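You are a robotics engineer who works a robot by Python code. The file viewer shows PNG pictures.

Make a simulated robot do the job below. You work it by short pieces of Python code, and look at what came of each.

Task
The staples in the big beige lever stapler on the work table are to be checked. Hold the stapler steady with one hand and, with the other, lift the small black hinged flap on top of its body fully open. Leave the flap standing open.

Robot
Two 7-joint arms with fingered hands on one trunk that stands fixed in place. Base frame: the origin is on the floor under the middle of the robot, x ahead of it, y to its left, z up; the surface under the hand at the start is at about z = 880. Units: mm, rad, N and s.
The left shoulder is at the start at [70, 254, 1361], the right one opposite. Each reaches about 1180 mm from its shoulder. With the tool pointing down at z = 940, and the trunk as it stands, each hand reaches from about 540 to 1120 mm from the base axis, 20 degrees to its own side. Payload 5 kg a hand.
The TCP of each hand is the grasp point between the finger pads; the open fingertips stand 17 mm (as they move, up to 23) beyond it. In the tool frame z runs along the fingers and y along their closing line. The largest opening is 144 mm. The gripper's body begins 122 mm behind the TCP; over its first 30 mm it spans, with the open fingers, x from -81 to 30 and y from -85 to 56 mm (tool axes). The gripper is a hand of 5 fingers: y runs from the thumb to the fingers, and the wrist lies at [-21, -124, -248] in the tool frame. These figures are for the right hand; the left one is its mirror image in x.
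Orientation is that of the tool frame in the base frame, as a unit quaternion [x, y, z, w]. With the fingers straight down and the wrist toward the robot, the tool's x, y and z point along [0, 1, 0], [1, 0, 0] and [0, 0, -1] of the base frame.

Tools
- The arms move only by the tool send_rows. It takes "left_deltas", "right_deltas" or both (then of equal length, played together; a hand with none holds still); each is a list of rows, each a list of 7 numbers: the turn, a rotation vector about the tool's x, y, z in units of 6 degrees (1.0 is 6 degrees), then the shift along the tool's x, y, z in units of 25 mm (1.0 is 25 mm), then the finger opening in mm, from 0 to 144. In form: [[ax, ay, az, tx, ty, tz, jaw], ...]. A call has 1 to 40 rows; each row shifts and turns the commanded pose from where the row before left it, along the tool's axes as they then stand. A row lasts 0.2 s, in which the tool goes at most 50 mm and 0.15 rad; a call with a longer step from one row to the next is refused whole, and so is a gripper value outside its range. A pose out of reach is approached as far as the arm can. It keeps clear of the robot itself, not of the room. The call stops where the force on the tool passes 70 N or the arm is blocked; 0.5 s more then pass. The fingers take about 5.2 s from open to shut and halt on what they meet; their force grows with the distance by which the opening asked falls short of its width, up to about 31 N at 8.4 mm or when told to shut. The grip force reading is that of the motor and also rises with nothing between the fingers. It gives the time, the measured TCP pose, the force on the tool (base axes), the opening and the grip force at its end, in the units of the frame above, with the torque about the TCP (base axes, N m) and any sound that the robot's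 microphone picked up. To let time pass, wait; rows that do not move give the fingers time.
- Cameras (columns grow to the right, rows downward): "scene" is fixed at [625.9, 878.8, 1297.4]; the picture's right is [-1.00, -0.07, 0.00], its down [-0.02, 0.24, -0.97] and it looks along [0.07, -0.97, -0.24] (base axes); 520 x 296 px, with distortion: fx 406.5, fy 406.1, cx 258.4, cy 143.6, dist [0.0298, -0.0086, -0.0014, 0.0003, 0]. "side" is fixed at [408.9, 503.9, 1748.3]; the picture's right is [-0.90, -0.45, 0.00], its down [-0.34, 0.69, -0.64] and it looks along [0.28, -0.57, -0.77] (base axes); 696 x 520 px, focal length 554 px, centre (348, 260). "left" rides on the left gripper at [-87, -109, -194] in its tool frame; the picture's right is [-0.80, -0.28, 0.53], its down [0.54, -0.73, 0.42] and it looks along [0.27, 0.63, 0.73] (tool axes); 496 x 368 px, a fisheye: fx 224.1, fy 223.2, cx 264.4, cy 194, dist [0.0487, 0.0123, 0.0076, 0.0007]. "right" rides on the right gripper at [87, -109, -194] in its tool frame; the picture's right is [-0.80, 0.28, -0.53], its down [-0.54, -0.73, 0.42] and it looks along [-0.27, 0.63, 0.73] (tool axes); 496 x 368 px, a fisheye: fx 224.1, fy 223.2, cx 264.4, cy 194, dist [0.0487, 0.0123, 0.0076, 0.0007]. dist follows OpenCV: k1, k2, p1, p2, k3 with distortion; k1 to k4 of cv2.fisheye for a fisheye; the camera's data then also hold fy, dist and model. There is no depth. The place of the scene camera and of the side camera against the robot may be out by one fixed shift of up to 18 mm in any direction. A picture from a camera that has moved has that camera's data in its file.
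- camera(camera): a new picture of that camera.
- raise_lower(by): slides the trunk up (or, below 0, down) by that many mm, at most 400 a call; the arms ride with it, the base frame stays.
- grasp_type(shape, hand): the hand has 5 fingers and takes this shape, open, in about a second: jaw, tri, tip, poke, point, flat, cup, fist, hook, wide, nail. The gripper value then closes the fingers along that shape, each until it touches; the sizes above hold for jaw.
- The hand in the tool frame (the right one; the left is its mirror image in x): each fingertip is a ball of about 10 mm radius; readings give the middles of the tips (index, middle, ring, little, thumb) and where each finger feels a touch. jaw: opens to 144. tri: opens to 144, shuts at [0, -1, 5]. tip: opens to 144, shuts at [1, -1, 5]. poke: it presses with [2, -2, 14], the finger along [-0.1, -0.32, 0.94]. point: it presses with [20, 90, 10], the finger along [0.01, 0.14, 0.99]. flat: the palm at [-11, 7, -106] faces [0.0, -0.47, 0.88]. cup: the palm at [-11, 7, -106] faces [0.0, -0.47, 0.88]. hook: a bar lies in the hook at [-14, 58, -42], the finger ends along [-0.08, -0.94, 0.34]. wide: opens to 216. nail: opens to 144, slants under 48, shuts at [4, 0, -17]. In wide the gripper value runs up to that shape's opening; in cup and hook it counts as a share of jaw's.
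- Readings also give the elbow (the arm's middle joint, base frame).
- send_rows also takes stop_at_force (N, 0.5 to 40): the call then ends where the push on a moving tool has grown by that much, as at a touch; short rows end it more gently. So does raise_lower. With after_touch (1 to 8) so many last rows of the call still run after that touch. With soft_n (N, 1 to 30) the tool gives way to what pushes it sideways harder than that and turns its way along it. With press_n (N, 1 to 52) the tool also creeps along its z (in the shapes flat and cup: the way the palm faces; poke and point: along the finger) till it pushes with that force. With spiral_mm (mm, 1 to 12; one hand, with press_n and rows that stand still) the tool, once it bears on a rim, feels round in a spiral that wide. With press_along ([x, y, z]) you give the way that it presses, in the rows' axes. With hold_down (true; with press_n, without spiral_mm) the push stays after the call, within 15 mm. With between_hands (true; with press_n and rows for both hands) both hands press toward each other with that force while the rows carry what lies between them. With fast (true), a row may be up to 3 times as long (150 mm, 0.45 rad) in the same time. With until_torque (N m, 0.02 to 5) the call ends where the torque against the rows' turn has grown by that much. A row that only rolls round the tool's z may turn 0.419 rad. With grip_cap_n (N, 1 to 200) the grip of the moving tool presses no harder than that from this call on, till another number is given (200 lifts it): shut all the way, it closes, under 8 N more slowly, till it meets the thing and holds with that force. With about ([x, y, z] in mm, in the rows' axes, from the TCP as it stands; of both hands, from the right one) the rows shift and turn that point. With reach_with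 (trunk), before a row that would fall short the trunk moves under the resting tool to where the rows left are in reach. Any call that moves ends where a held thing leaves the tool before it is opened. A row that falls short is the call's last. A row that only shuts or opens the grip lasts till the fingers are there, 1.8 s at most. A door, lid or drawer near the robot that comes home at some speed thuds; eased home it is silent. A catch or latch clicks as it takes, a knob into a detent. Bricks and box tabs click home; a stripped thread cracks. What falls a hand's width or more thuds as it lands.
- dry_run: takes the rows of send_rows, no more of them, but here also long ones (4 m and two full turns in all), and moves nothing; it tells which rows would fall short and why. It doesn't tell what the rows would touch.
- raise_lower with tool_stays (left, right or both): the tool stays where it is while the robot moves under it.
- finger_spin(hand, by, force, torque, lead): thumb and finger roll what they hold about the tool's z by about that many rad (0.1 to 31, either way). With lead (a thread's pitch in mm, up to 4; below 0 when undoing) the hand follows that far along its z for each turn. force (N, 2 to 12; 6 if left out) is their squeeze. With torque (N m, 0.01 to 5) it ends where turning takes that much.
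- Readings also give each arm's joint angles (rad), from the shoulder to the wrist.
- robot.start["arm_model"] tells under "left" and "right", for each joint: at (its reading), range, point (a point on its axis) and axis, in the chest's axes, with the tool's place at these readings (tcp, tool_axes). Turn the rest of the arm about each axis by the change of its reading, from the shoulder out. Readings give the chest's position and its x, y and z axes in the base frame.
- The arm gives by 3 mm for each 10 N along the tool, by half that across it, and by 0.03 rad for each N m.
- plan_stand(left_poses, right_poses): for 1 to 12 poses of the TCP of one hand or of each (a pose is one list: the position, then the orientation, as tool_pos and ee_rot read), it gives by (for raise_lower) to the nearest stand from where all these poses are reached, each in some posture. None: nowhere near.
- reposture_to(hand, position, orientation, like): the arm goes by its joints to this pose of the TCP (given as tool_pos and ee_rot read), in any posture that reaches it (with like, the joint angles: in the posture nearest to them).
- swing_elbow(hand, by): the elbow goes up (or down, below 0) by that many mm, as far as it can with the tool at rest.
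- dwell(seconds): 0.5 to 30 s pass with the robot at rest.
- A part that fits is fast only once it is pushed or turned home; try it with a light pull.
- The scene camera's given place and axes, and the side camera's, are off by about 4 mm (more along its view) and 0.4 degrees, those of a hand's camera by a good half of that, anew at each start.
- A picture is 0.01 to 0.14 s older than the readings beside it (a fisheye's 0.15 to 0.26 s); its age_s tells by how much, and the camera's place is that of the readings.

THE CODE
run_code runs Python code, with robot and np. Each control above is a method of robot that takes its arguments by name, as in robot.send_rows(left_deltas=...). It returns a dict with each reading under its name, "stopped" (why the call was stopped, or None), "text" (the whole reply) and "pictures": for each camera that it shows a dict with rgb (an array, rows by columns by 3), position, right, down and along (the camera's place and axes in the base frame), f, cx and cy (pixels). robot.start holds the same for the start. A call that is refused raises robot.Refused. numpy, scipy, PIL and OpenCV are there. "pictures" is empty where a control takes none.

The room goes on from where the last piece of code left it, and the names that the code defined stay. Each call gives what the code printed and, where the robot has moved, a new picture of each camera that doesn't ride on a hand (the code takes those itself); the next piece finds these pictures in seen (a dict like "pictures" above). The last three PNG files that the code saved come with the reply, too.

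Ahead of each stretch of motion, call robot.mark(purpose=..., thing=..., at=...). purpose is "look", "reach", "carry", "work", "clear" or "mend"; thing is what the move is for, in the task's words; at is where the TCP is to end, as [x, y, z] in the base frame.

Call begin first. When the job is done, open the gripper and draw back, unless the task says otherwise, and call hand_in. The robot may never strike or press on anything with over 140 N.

Request:
begin()

```text
The code runs in /workdir/runs/start0.
t: 0.0
left_tool_pos: [709.4, 438.1, 1258.1]
left_ee_rot: [0.706, 0.708, -0.001, -0.001]
left_contact_force: [-0.4, 0.3, -0.2]
left_ft_torque: [0.0, -0.01, 0.01]
left_finger_gap: 143.6
left_finger_force: 0.1
left_shape: jaw
left_fingertips: [[-8.3, 81.0, 5.2], [16.6, 82.8, 5.8], [39.3, 83.3, 0.1], [60.9, 79.7, -26.6], [-0.3, -83.1, 2.4]]
left_joint angles: [0.866, 0.857, -0.19, 1.943, 0.93, -1.873, 0.421]
left_elbow: [331.8, 603.6, 1185.4]
right_tool_pos: [803.7, -299.0, 1215.6]
right_ee_rot: [0.707, 0.707, 0.0, -0.001]
right_contact_force: [-1.6, 0.3, 0.0]
right_ft_torque: [-0.03, -0.01, 0.02]
right_finger_gap: 143.9
right_finger_force: 0.1
right_shape: jaw
right_fingertips: [[8.8, 80.2, 5.5], [-16.7, 82.1, 6.2], [-38.3, 83.3, 0.5], [-61.1, 79.7, -25.9], [-0.3, -83.3, 2.4]]
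right_joint angles: [1.484, 0.939, -1.222, 1.801, -2.04, 1.41, -2.316]
right_elbow: [376.4, -612.4, 1348.3]
trunk travel left (down, up): [-459.0, 481.0]
chest position: [7.5, -0.5, 1361.0]
chest axes: [[1.0, 0.0004, -0.0057], [-0.0004, 1.0, -0.0003], [0.0057, 0.0003, 1.0]]
at 0 s; pictures: scene, side
```

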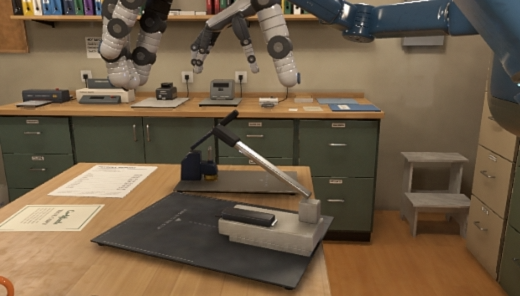

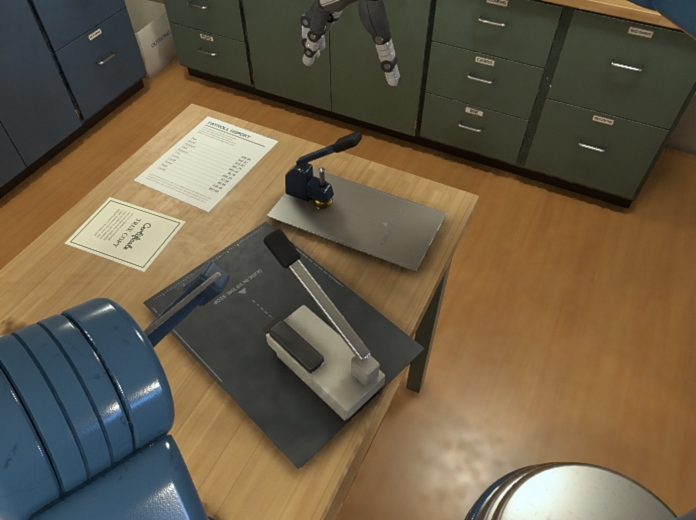

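```python
from PIL import Image
import cv2
print(robot.start.keys())
P={}
for c in ['scene','side','left','right']:
    r=robot.camera(camera=c)
    P[c]=r['pictures'][c]
    print(c,{k:v for k,v in P[c].items() if k!='rgb'})
def crop(p,box,s,name):
    im=Image.fromarray(p['rgb']).crop(box)
    im=im.resize((im.width*s,im.height*s),Image.BICUBIC); im.save(name)
crop(P['side'],(220,200,440,440),5,'a.png')
crop(P['scene'],(180,100,350,290),6,'b.png')
Image.fromarray(np.hstack([P['left']['rgb'],P['right']['rgb']])).resize((1984,736),Image.BICUBIC).save('c.png')
print(robot.start['arm_model'])
```

```text
dict_keys(['stopped', 'text', 't', 'left_tool_pos', 'left_ee_rot', 'left_contact_force', 'left_ft_torque', 'left_finger_gap', 'left_finger_force', 'left_shape', 'left_fingertips', 'left_joint angles', 'left_elbow', 'right_tool_pos', 'right_ee_rot', 'right_contact_force', 'right_ft_torque', 'right_finger_gap', 'right_finger_force', 'right_shape', 'right_fingertips', 'right_joint angles', 'right_elbow', 'trunk travel left (down, up)', 'chest position', 'chest axes', 'pictures', 'arm_model'])
scene {'position': array([ 625.9,  878.8, 1297.4]), 'right': array([-0.9973, -0.0733,  0.    ]), 'down': array([-0.0177,  0.241 , -0.9704]), 'along': array([ 0.0711, -0.9678, -0.2416]), 'f': 406.5, 'cx': 258.4, 'cy': 143.6, 'fy': 406.1, 'dist': array([ 0.0298, -0.0086, -0.0014,  0.0003,  0.    ]), 'model': 'radial', 'age_s': 0.031}
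side {'position': array([ 408.9,  503.9, 1748.3]), 'right': array([-0.8955, -0.4451,  0.    ]), 'down': array([-0.3433,  0.6907, -0.6365]), 'along': array([ 0.2833, -0.57  , -0.7713]), 'f': 554.0, 'cx': 348.0, 'cy': 260.0, 'age_s': 0.05}
left {'position': array([ 600.8,  351.3, 1452.9]), 'right': array([-0.2833, -0.797 , -0.5333]), 'down': array([-0.7261,  0.5416, -0.4235]), 'along': array([ 0.6264,  0.2673, -0.7322]), 'f': 224.1, 'cx': 264.4, 'cy': 194.0, 'fy': 223.2, 'dist': array([0.0487, 0.0123, 0.0076, 0.0007]), 'model': 'fisheye', 'age_s': 0.218}
right {'position': array([ 695.8, -212.7, 1408. ]), 'right': array([ 0.2833, -0.7963,  0.5344]), 'down': array([-0.727 , -0.5417, -0.422 ]), 'along': array([ 0.6255, -0.269 , -0.7323]), 'f': 224.1, 'cx': 264.4, 'cy': 194.0, 'fy': 223.2, 'dist': array([0.0487, 0.0123, 0.0076, 0.0007]), 'model': 'fisheye', 'age_s': 0.239}
{'left': {'at': [0.86516, 0.85731, -0.19076, 1.9422, 0.92974, -1.87204, 0.42062], 'range': [[-1.15192, 2.96706], [-0.40143, 2.56563], [-2.56563, 2.56563], [0.03491, 2.51327], [-2.86234, 2.86234], [-2.00713, 2.00713], [-3.00197, 3.00197]], 'point': [[62.2, 171.2, 0.9], [62.2, 253.3, 0.9], [132.5, 359.4, -58.3], [322.6, 602.8, -173.1], [419.0, 572.0, -72.6], [568.7, 457.4, 152.6], [602.3, 457.4, 109.1]], 'axis': [[0.0, -1.0, -0.0003], [0.6441, -0.0003, 0.7649], [-0.5007, -0.7562, 0.4214], [0.4457, -0.6424, -0.6234], [-0.5098, 0.3903, -0.7667], [-0.3233, -0.9128, -0.2497], [-0.61, -0.0008, 0.7924]], 'slides': [False, False, False, False, False, False, False], 'tcp': [695.6, 436.3, -94.3], 'tool_axes': [[-0.0004, 1.0, 0.0007], [0.9999, 0.0004, 0.0104], [0.0103, 0.0007, -0.9999]]}, 'right': {'at': [1.48266, 0.93811, -1.22225, 1.80188, -2.04012, 1.41075, -2.3157], 'range': [[-1.15192, 2.96706], [-0.40143, 2.56563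], [-2.56563, 2.56563], [0.03491, 2.51327], [-2.86234, 2.86234], [-2.00713, 2.00713], [-3.00197, 3.00197]], 'point': [[62.2, -172.2, 0.7], [62.2, -254.2, 0.7], [145.0, -367.4, -6.2], [365.5, -612.1, -12.4], [478.8, -534.9, 27.1], [663.2, -321.7, 110.0], [696.7, -321.7, 66.4]], 'axis': [[0.0, -1.0, -0.0003], [-0.0823, 0.0003, -0.9966], [0.5893, -0.8065, -0.0489], [-0.1972, -0.2023, 0.9593], [0.6277, 0.7256, 0.282], [-0.5825, 0.6781, -0.4483], [0.61, 0.0001, -0.7924]], 'slides': [False, False, False, False, False, False, False], 'tcp': [790.0, -300.4, -136.9], 'tool_axes': [[0.0001, 1.0, 0.0002], [0.9999, -0.0001, 0.0102], [0.0102, 0.0002, -0.9999]]}}
at 0 s; pictures: a.png, b.png, c.png
```

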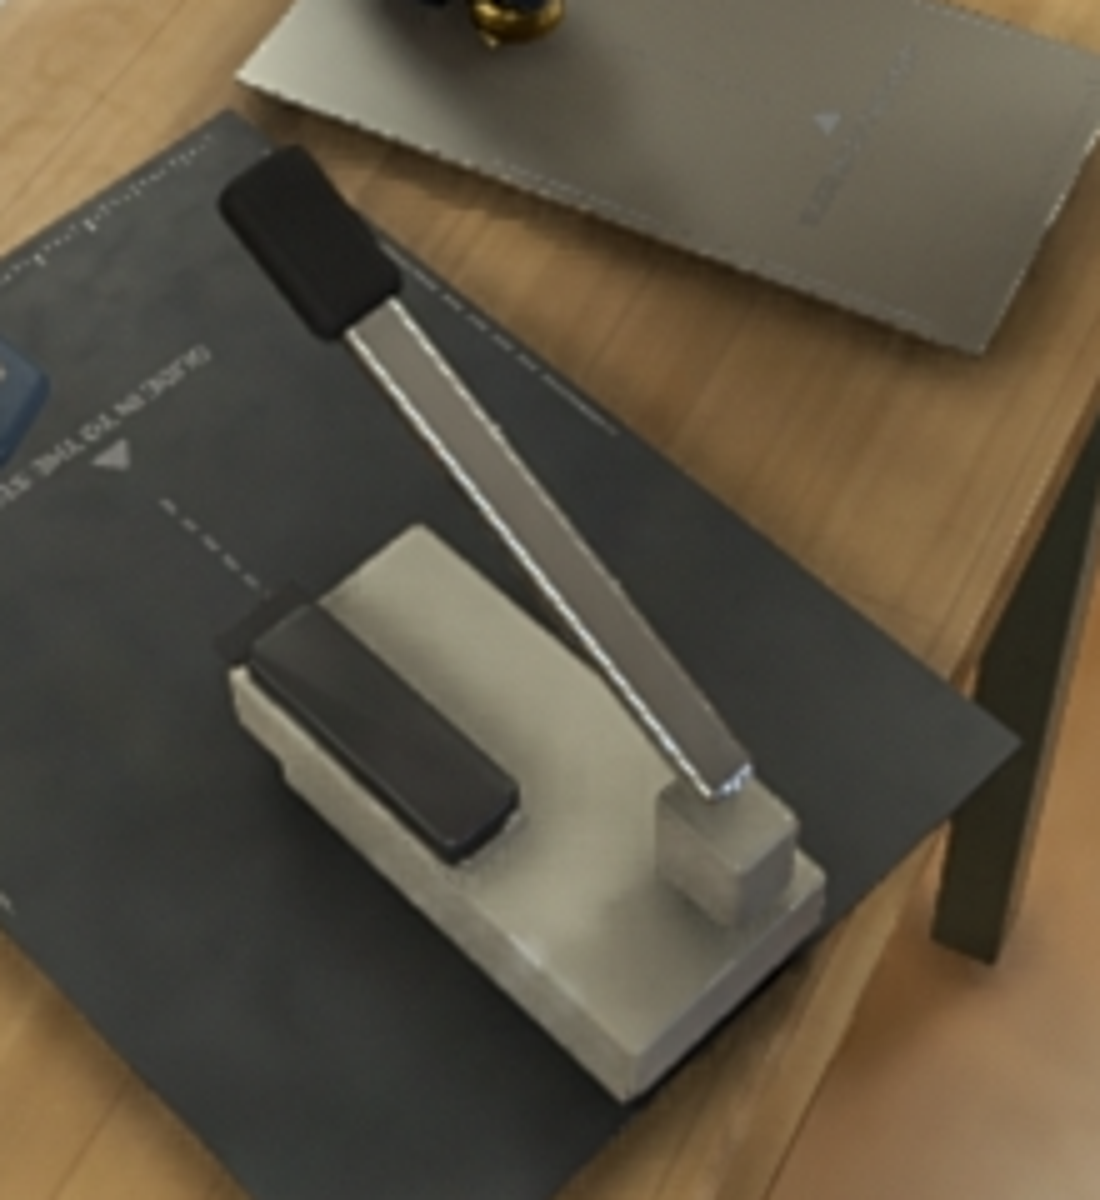

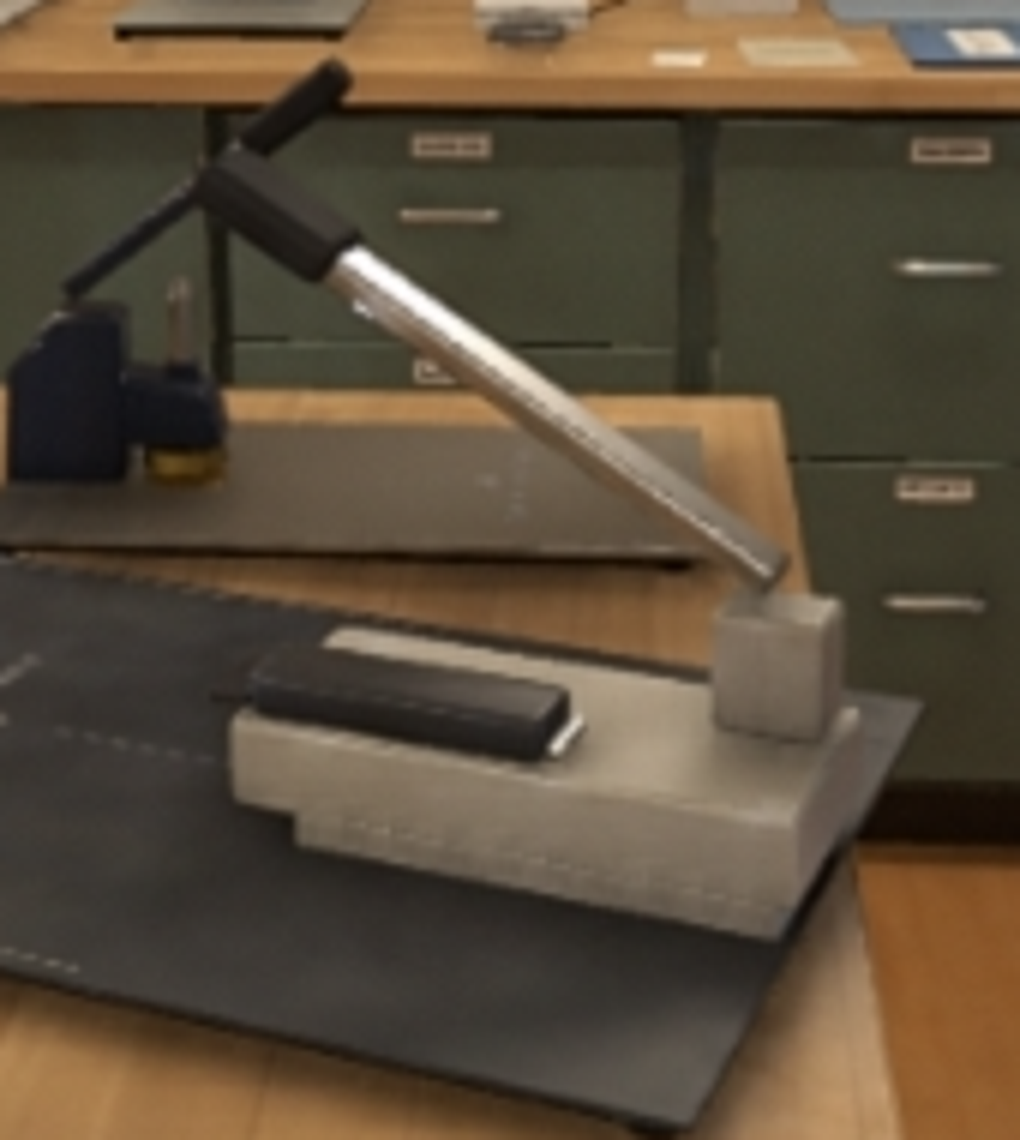

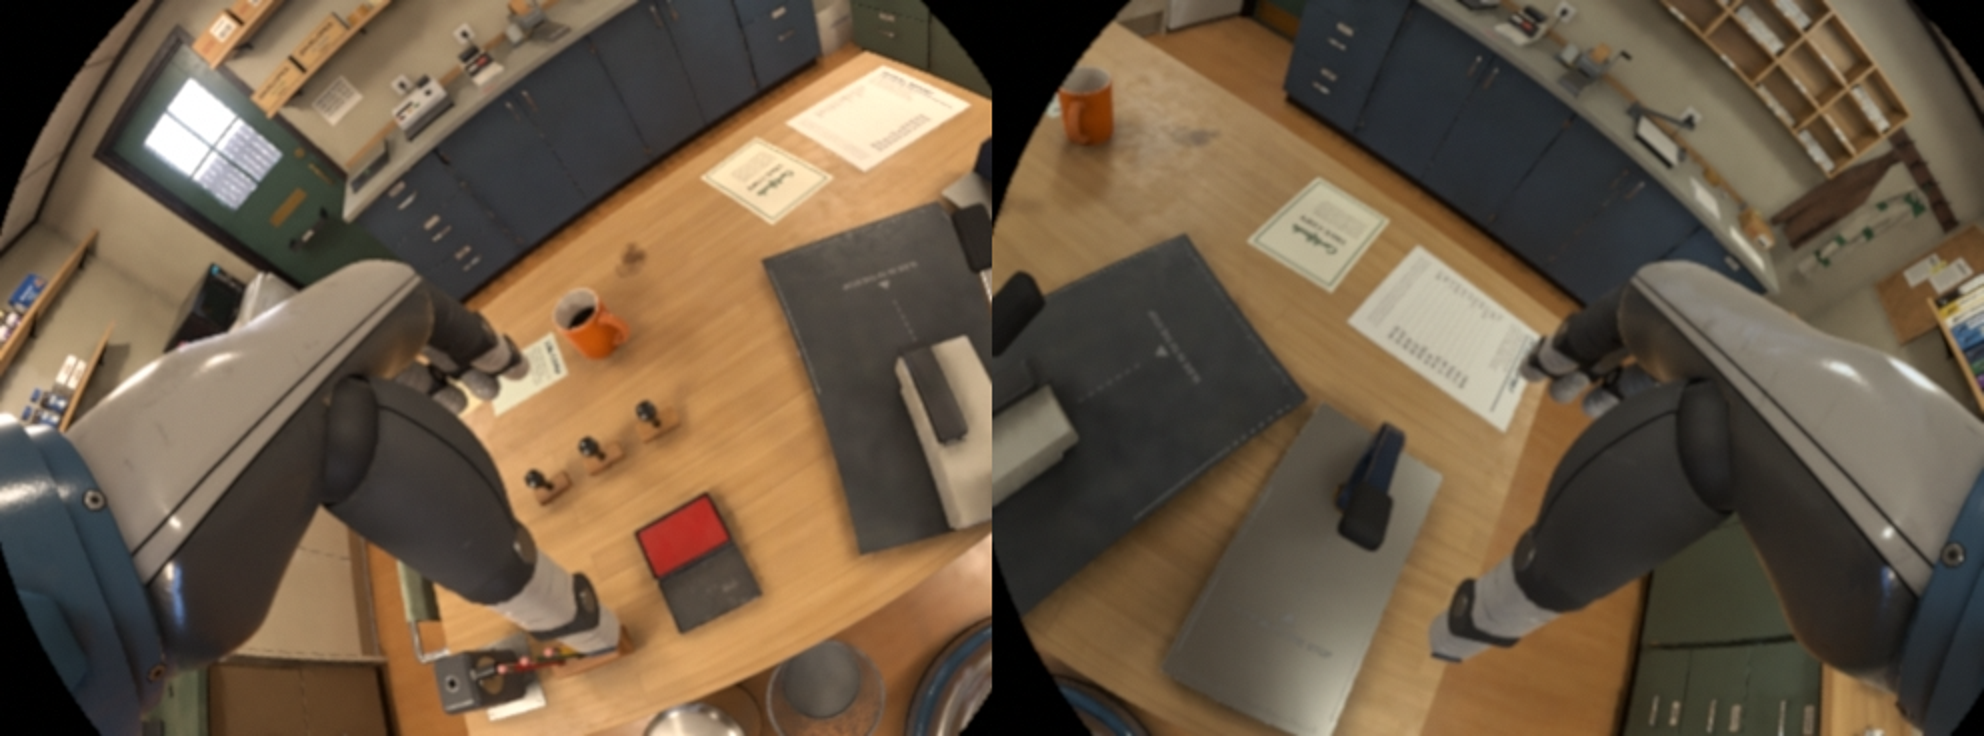

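```python
from scipy.spatial.transform import Rotation as Rot
from PIL import ImageDraw
def avg(c,n=8):
    ps=[robot.camera(camera=c)['pictures'][c] for _ in range(n)]
    p=dict(ps[-1]); p['rgb']=np.clip(np.mean([q['rgb'].astype(float) for q in ps],0),0,255).astype(np.uint8); return p
def Rc(p): return np.array([p['right'],p['down'],p['along']],float)
def K(p): return np.array([[p['f'],0,p['cx']],[0,p.get('fy',p['f']),p['cy']],[0,0,1.]])
def proj(p,X):
    X=np.atleast_2d(np.array(X,float)); Xc=(X-np.array(p['position']))@Rc(p).T
    m=p.get('model')
    if m=='fisheye':
        r=np.hypot(Xc[:,0],Xc[:,1]); th=np.arctan2(r,Xc[:,2]); k=p['dist']
        td=th*(1+k[0]*th**2+k[1]*th**4+k[2]*th**6+k[3]*th**8)
        return np.c_[p['f']*td*Xc[:,0]/r+p['cx'],p['fy']*td*Xc[:,1]/r+p['cy']]
    d=np.array(p.get('dist',np.zeros(5)),float)
    return cv2.projectPoints(Xc,np.zeros(3),np.zeros(3),K(p),d)[0].reshape(-1,2)
def ray(p,uv):
    uv=np.array(uv,float).reshape(1,1,2); m=p.get('model')
    if m=='fisheye':
        x=(uv[0,0,0]-p['cx'])/p['f']; y=(uv[0,0,1]-p['cy'])/p['fy']; td=np.hypot(x,y); th=td;k=p['dist']
        for _ in range(50): th=td/(1+k[0]*th**2+k[1]*th**4+k[2]*th**6+k[3]*th**8)*.5+.5*th
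        v=np.array([np.sin(th)*x/td,np.sin(th)*y/td,np.cos(th)])
    else:
        x=cv2.undistortPoints(uv,K(p),np.array(p.get('dist',np.zeros(5)),float)).ravel(); v=np.array([x[0],x[1],1])
    v=Rc(p).T@v; return np.array(p['position'],float),v/np.linalg.norm(v)
def onz(p,uv,z):
    o,v=ray(p,uv); return o+v*(z-o[2])/v[2]
def tri(obs):
    A=np.zeros((3,3));b=np.zeros(3)
    rs=[ray(p,uv) for p,uv in obs]
    for o,v in rs:
        M=np.eye(3)-np.outer(v,v);A+=M;b+=M@o
    X=np.linalg.solve(A,b)
    return X,[round(float(np.linalg.norm(np.cross(X-o,v))),1) for o,v in rs]
def zoom(p,box,s,name,gamma=0.7,pts=None,lines=None,step=10):
    a=(255*(p['rgb']/255.)**gamma).astype(np.uint8)
    im=Image.fromarray(a).crop(box); im=im.resize((im.width*s,im.height*s),Image.BICUBIC)
    d=ImageDraw.Draw(im)
    f=lambda u,v:((u-box[0]+.5)*s,(v-box[1]+.5)*s)
    for u in range((box[0]//step+1)*step,box[2],step):
        x=f(u,0)[0]; d.line([x,0,x,8],fill='yellow'); d.text((x-8,9),str(u),fill='yellow')
    for v in range((box[1]//step+1)*step,box[3],step):
        y=f(0,v)[1]; d.line([0,y,8,y],fill='yellow'); d.text((9,y-5),str(v),fill='yellow')
    if pts is not None:
        for u,v in proj(p,pts):
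            x,y=f(u,v); d.ellipse([x-3,y-3,x+3,y+3],outline='red')
    if lines is not None:
        for A,B in lines:
            uv=proj(p,np.linspace(A,B,10)); d.line([f(*q) for q in uv],fill=(0,255,0),width=1)
    im.save(name)
P0={c:avg(c) for c in ['scene','side','left','right']}
zoom(P0['side'],(255,295,395,425),8,'a.png')
zoom(P0['scene'],(205,185,335,265),10,'b.png')
zoom(P0['left'],(425,150,496,275),9,'c.png')
```

```text
at 0 s; pictures: a.png, b.png, c.png
```

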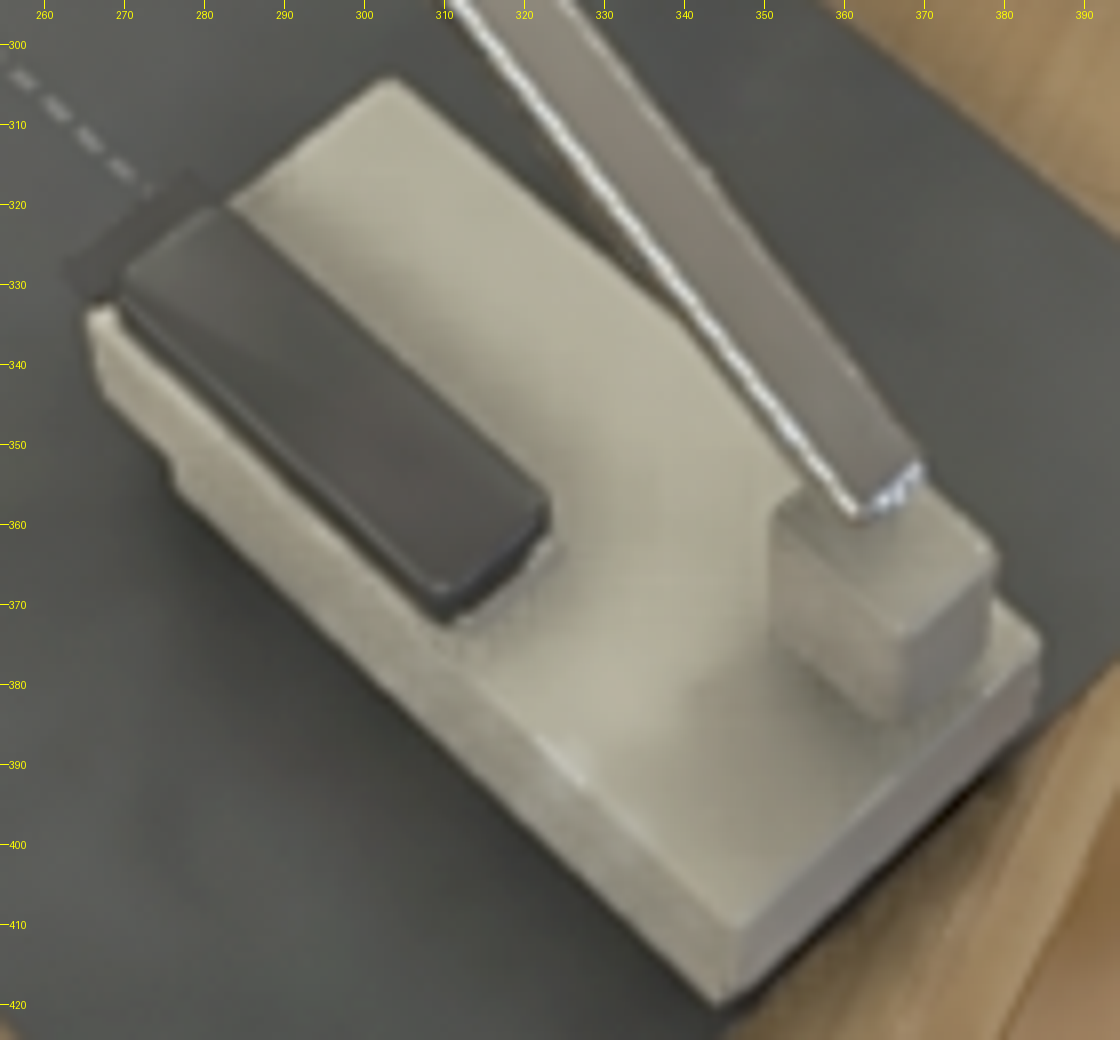

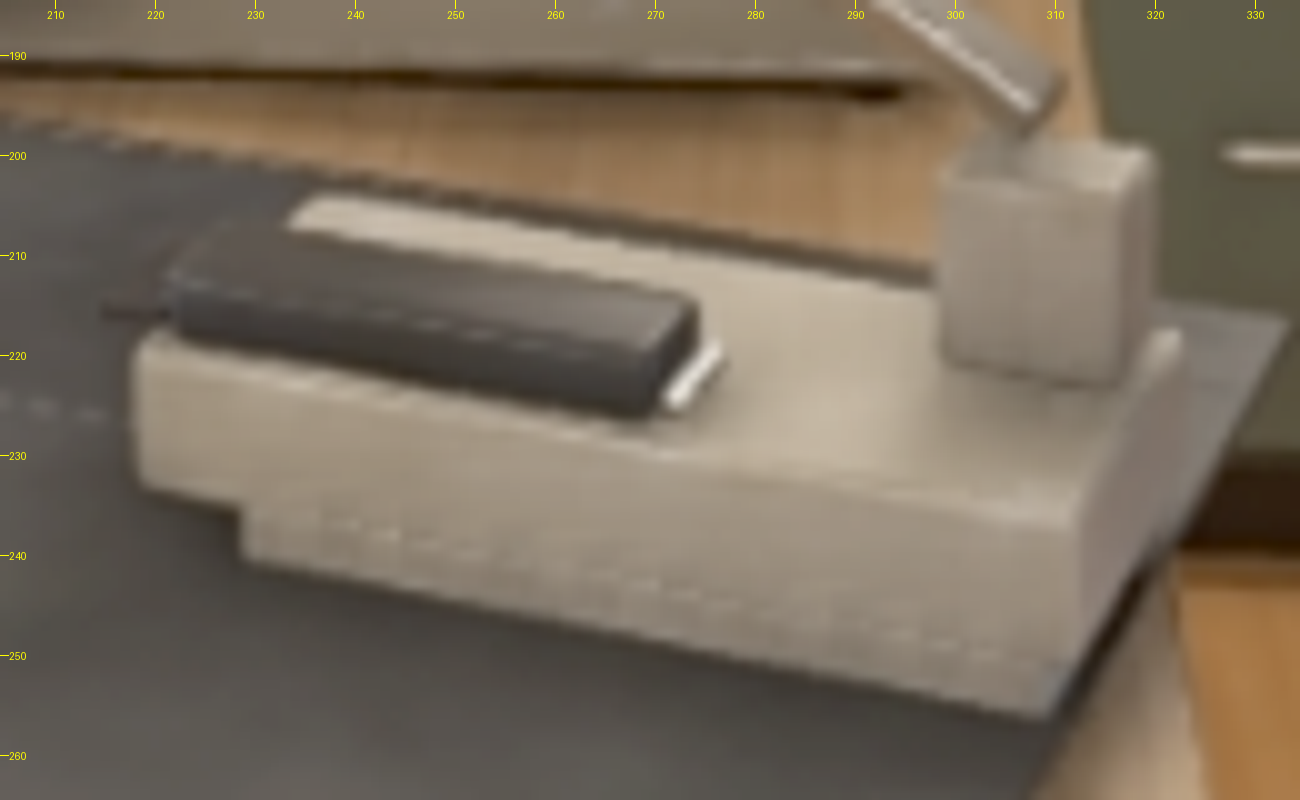

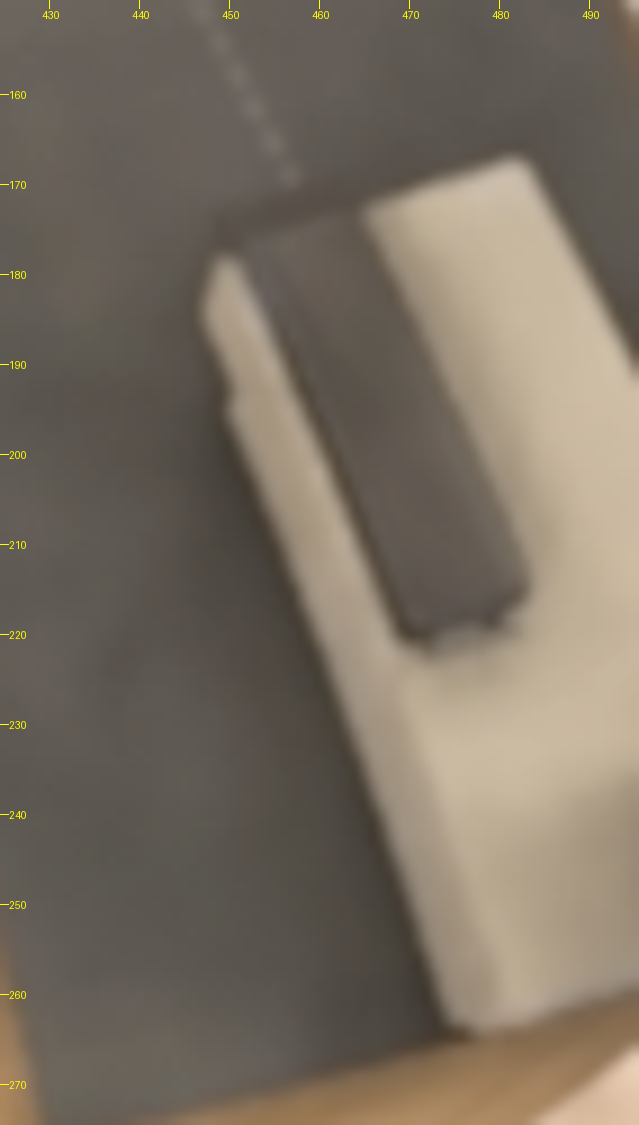

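```python
S,C,L,Rr=P0['side'],P0['scene'],P0['left'],P0['right']
pts={
'body FL top':[(265.3,333.5),(218,218.5),(449,178)],
'body FR top':[(303.3,303.5),(235.5,203.7),(482.7,166.3)],
'body RL top':[(346.5,410.5),(312,236.5),(480,262)],
'body RR top':[(385,374.5),(322.5,217),None],
'body RL bot':[(344,420.5),(309,256.5),None],
'flap RL top':[(309.7,368.5),(269.3,220),(471,218)],
'flap RR top':[(323.3,357),(274.3,214),(483.5,214)],
'flap FL top':[(269.5,329.5),(221.5,212.5),None],
'flap FR top':[(281.7,319.5),(227,206.5),None],
'tab L':[(262,328),(214.7,215.5),(447.5,173.5)],
'tab R':[(278,315.5),(222,208.3),None],
'pin L':[(313,373),(271.7,224.7),None],
'pin R':[(323.5,363),(276,219.3),None],
'block RL top':[(367.3,373.5),(316.5,204),None],
'block RR top':[(379.3,363),(320,199),None],
'block FL top':[(350.7,359),(298.5,202),None],
'lever root L':[(361.5,359),(308,195.5),None],
'grip tip L':[(263.5,239),(213,128.5),None],
'grip tip R':[(280,228.5),(220,123.5),None],
'plate RR':[(424,348),(333.3,216.3),None],
'plate RL':[(298.5,468),(294.5,288),(430,276)],
'plate FL':[(143.5,303),(90.5,241),(381,130)],
}
for k,v in pts.items():
    X,e=tri([(S,v[0]),(C,v[1])]); s=f'{k:14s} {X.round(1)} {e}'
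    if v[2]: s+=f'  left: {proj(L,X).round(1)} vs {v[2]} {onz(L,v[2],X[2]).round(1)}'
    print(s)
zoom(Rr,(0,100,170,320),5,'a.png');zoom(L,(360,80,496,300),5,'b.png');zoom(S,(130,200,440,480),4,'c.png',step=20)
```

```text
body FL top    [761.2 116.9 946.1] [3.8, 3.8]  left: [[447.5 181.2]] vs (449, 178) [765.4 108.6 946.1]
body FR top    [735.4  33.1 944.5] [4.5, 4.5]  left: [[481.  169.7]] vs (482.7, 166.3) [739.3  23.3 944.5]
body RL top    [575.  178.9 944.9] [2.3, 2.3]  left: [[479.8 266.5]] vs (480, 262) [581.9 173.3 944.9]
body RR top    [547.8  97.6 948.1] [3.8, 3.8]
body RL bot    [579.4 179.1 903.6] [2.3, 2.3]
flap RL top    [655.9 148.3 961.2] [2.7, 2.7]  left: [[469.5 223.2]] vs (471, 218) [662.4 138.6 961.2]
flap RR top    [646.7 120.5 961.6] [3.2, 3.2]  left: [[482.5 219. ]] vs (483.5, 214) [653.4 111.7 961.6]
flap FL top    [754.3 112.6 957.5] [4.0, 4.0]
flap FR top    [746.   87.3 960.1] [4.7, 4.7]
tab L          [769.3 112.5 950.8] [3.2, 3.2]  left: [[446.9 176.7]] vs (447.5, 173.5) [774.7 105.8 950.8]
tab R          [758.6  79.2 952.4] [4.2, 4.2]
pin L          [650.7 148.4 951.4] [3.1, 3.1]
pin R          [643.4 125.9 952.9] [2.8, 2.8]
block RL top   [564.5 129.4 989.6] [2.7, 2.7]
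block RR top   [555.7 105.4 990.6] [3.0, 3.0]
block FL top   [599.  117.3 987.7] [3.0, 3.0]
lever root L   [ 580.6  117.2 1002. ] [2.9, 2.9]
grip tip L     [ 776.9   59.7 1121.7] [4.3, 4.3]
grip tip R     [ 764.9   33.  1126.4] [6.0, 6.0]
plate RR       [5.144e+02 1.000e-01 9.074e+02] [3.4, 3.4]
plate RL       [608.  275.6 899. ] [2.1, 2.1]  left: [[428.5 281. ]] vs (430, 276) [615.7 267.1 899. ]
plate FL       [1022.8  138.6  897.4] [4.2, 4.2]  left: [[378.7 132.7]] vs (381, 130) [1026.5  126.8  897.4]
at 0 s; pictures: a.png, b.png, c.png
```

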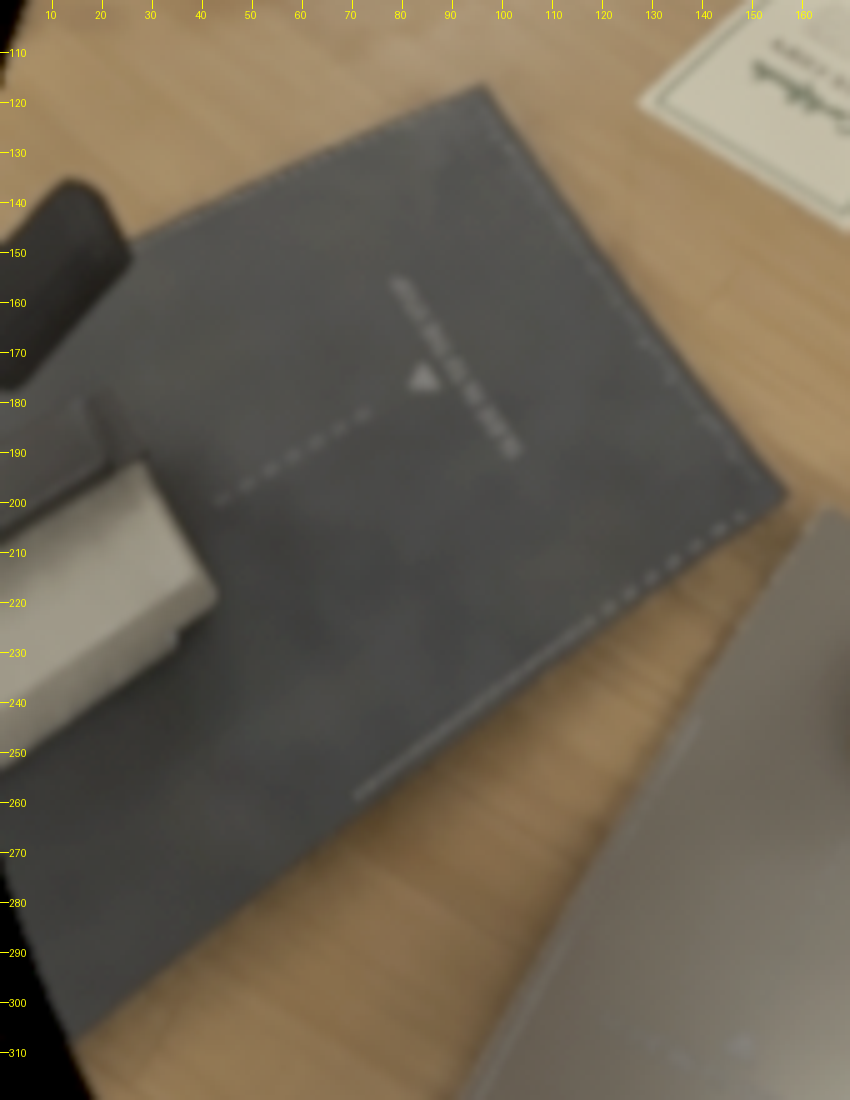

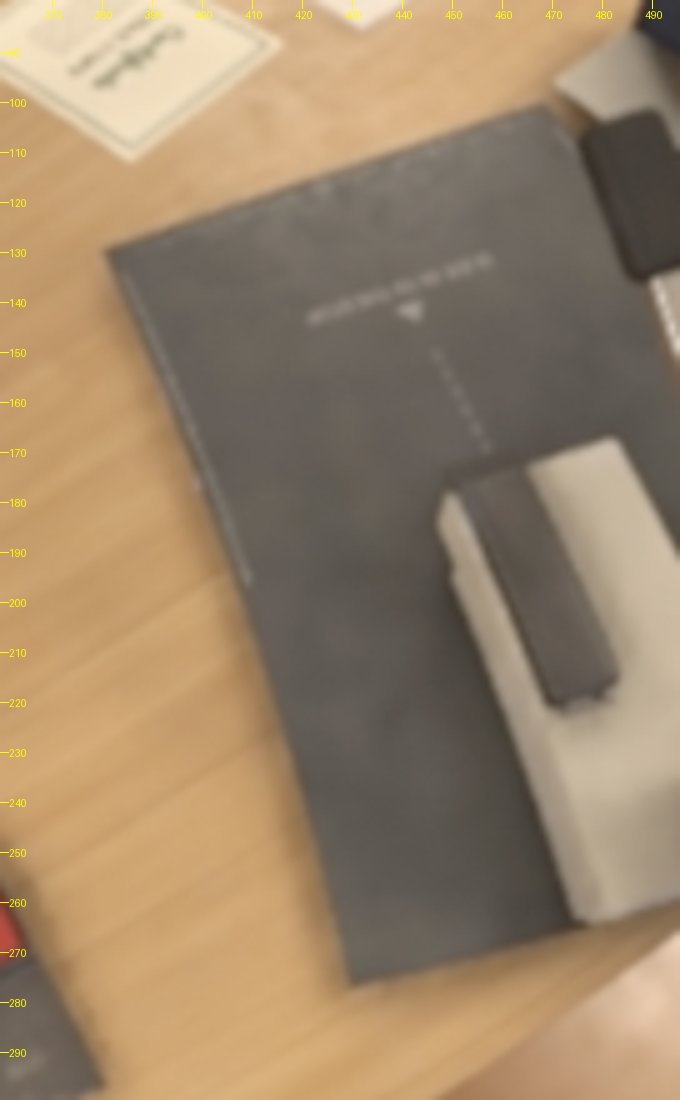

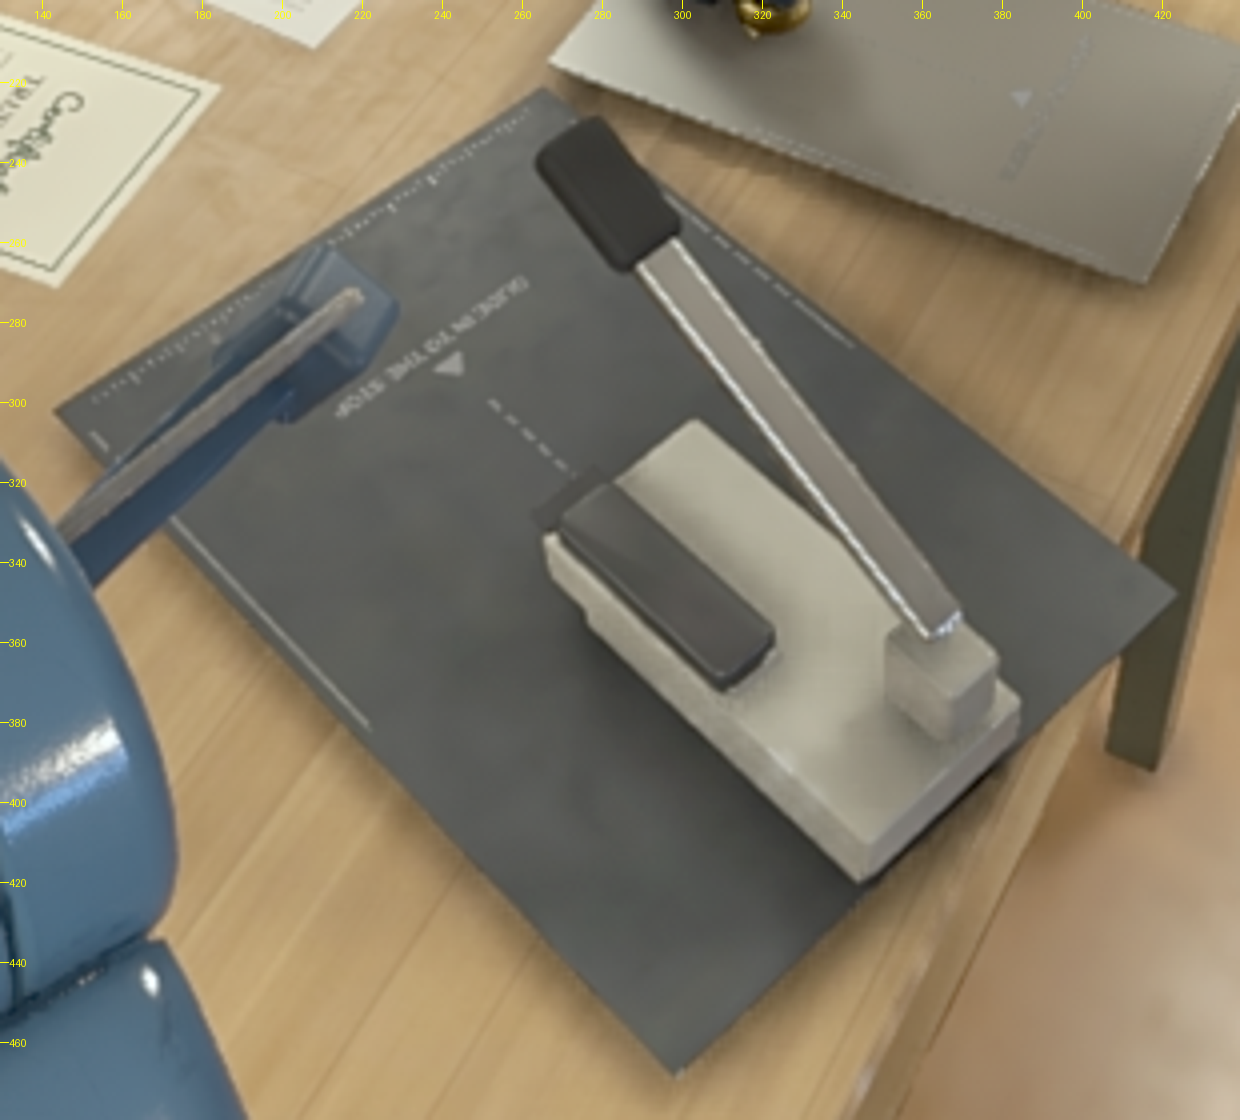

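```python
zoom(Rr,(80,80,290,368),5,'a.png',gamma=1);zoom(L,(340,20,496,160),7,'b.png',gamma=1);zoom(S,(50,100,460,290),4,'c.png',step=20,gamma=1)
```

```text
at 0 s; pictures: a.png, b.png, c.png
```

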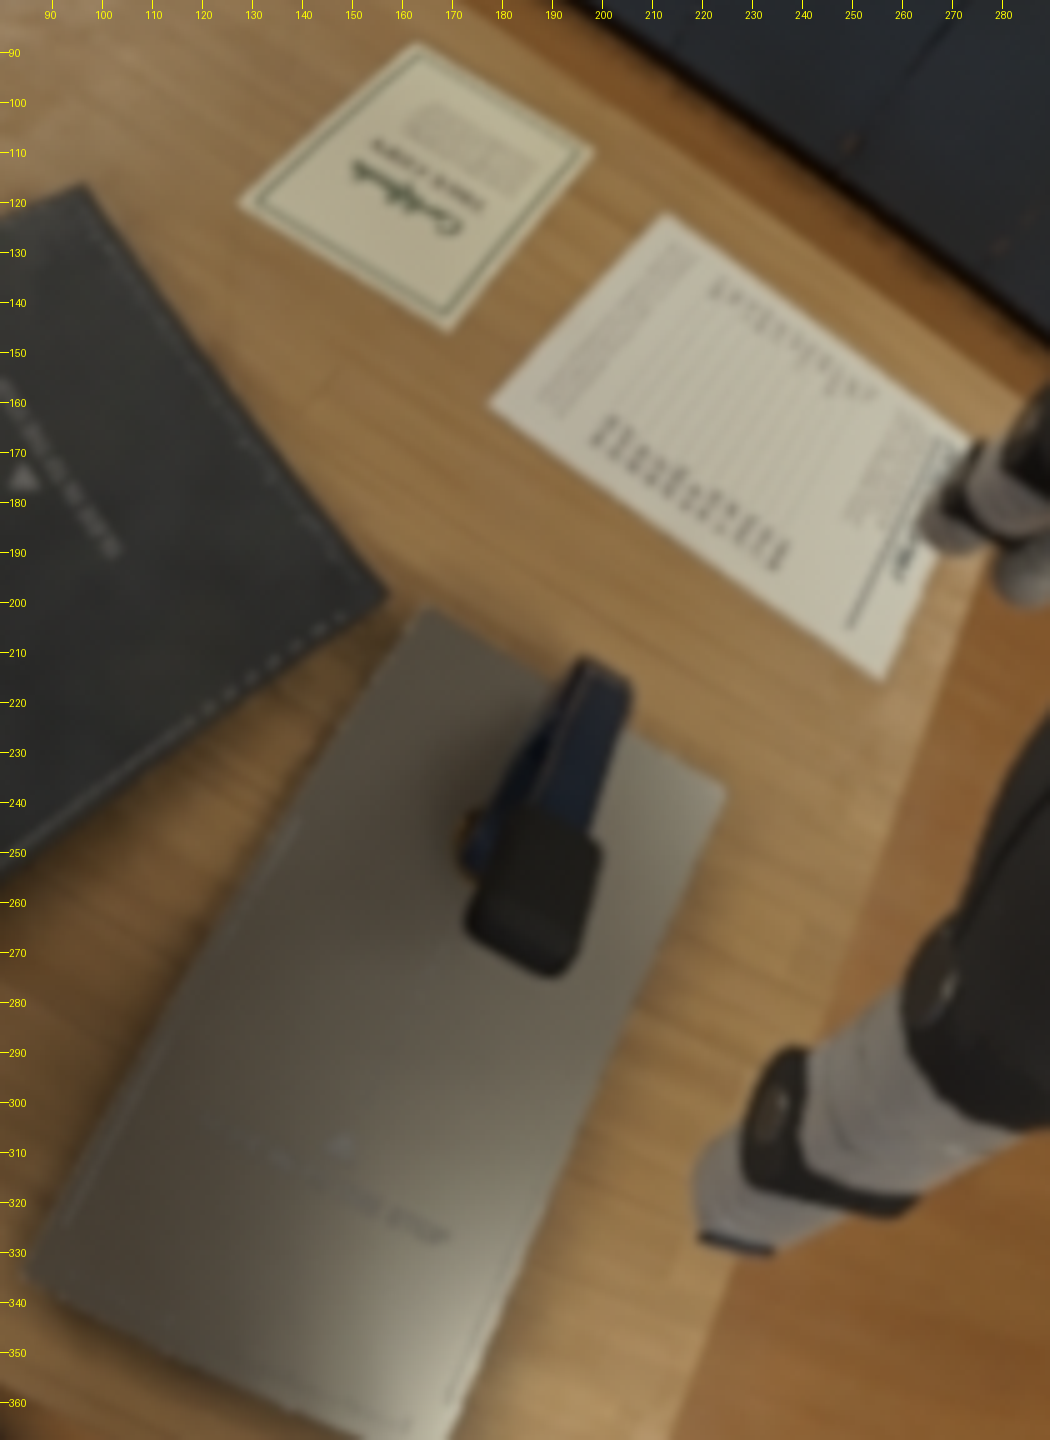

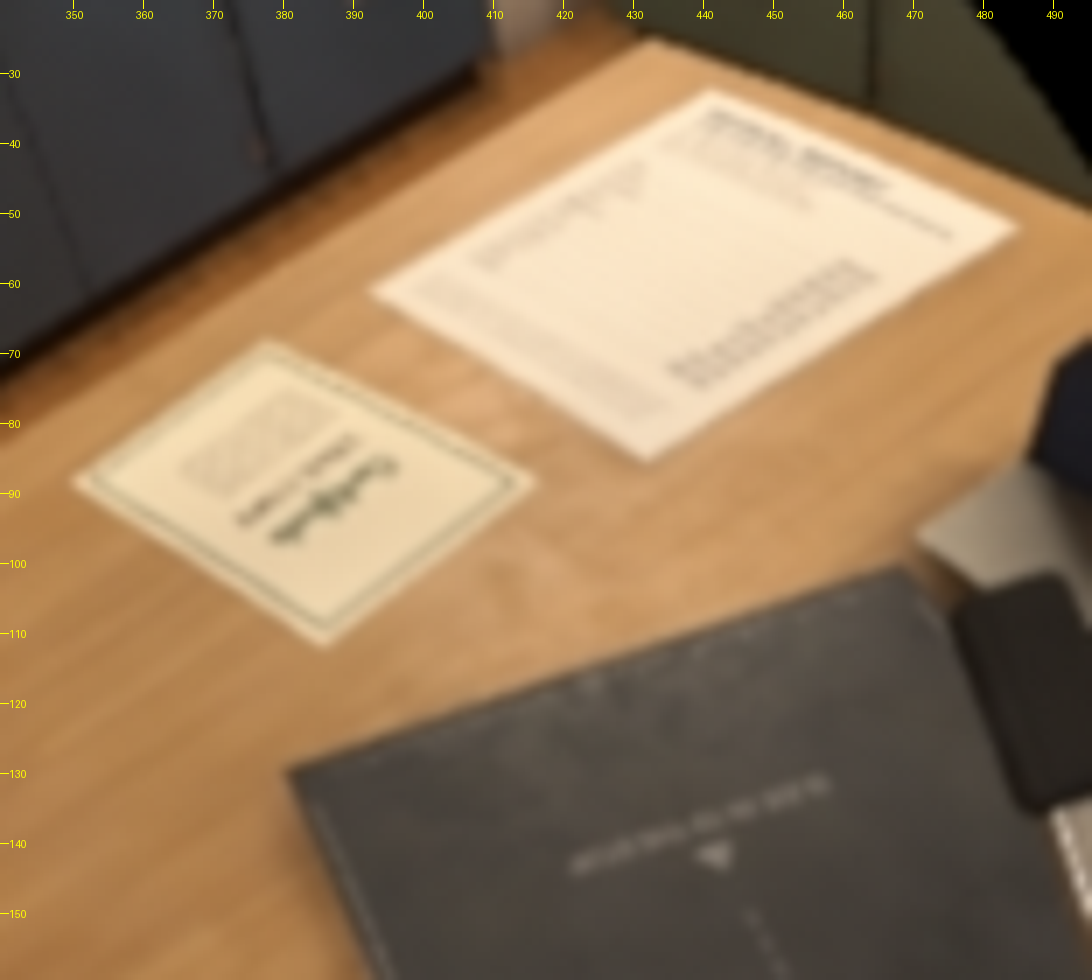

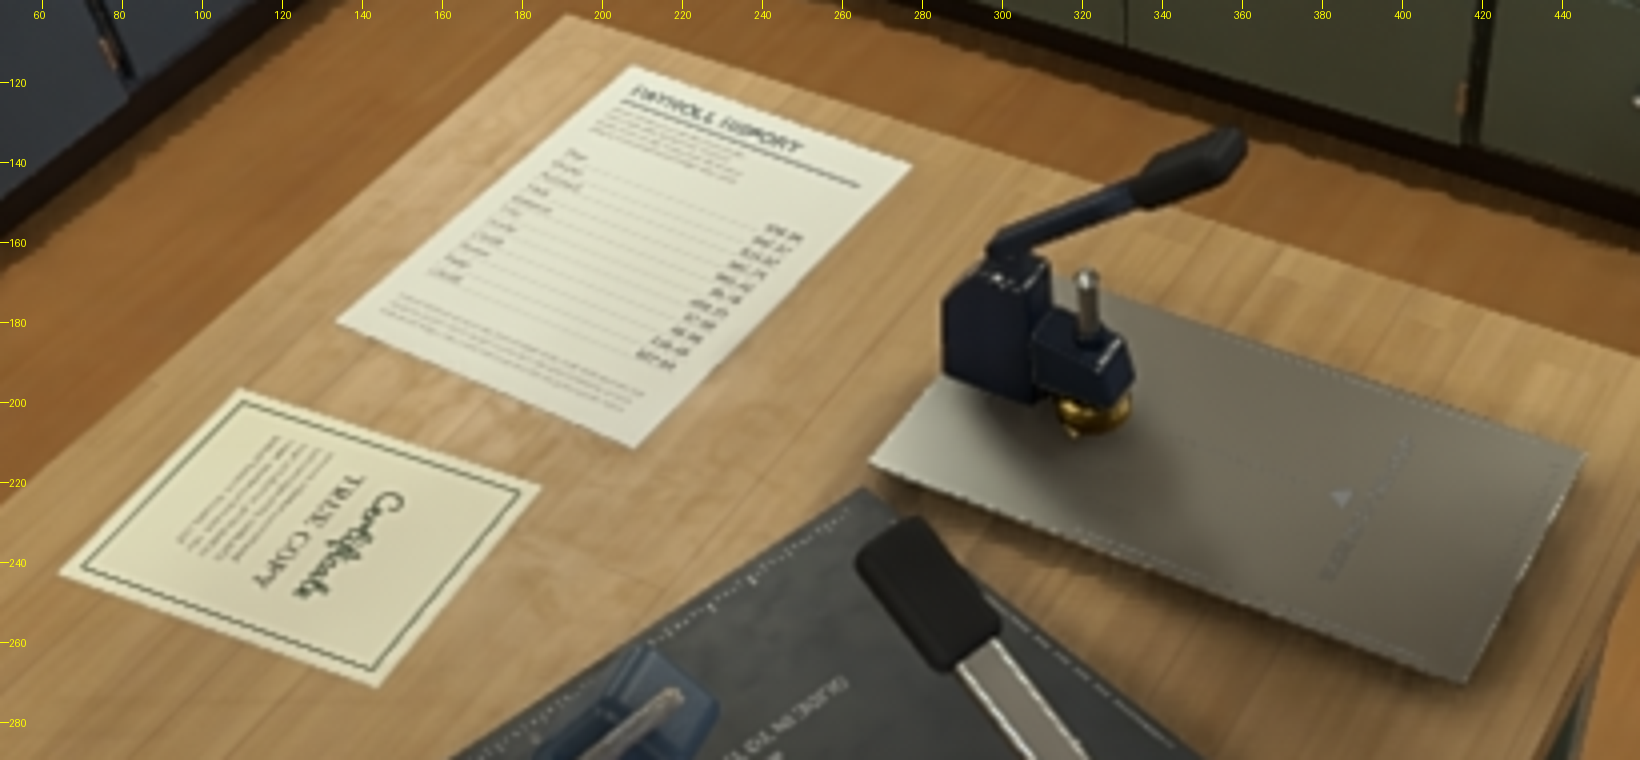

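```python
def tips(r,h):
    return np.array(r[h+'_tool_pos'])+Rot.from_quat(r[h+'_ee_rot']).apply(np.array(r[h+'_fingertips']))
T=np.vstack([tips(robot.start,'left'),tips(robot.start,'right')])
zoom(C,(0,150,340,296),5,'a.png',gamma=1);zoom(C,(90,0,320,110),7,'b.png',pts=T);zoom(S,(280,0,420,100),8,'c.png',pts=T)
print(proj(C,T).round(1),proj(S,T).round(1))
```

```text
[[141.3  83.2]
 [131.5  86. ]
 [122.1  82.6]
 [114.2  56.1]
 [288.2  82.1]
 [198.7  73.6]
 [200.   73.2]
 [201.   70.7]
 [203.5  61.3]
 [255.7  72.5]] [[ 26.8 398.9]
 [  5.1 420.5]
 [-18.3 439.2]
 [-52.4 451.1]
 [157.1 483.1]
 [308.3  56.1]
 [314.1  49.6]
 [319.   41. ]
 [326.   22.2]
 [393.4  74.4]]
at 0 s; pictures: a.png, b.png, c.png
```

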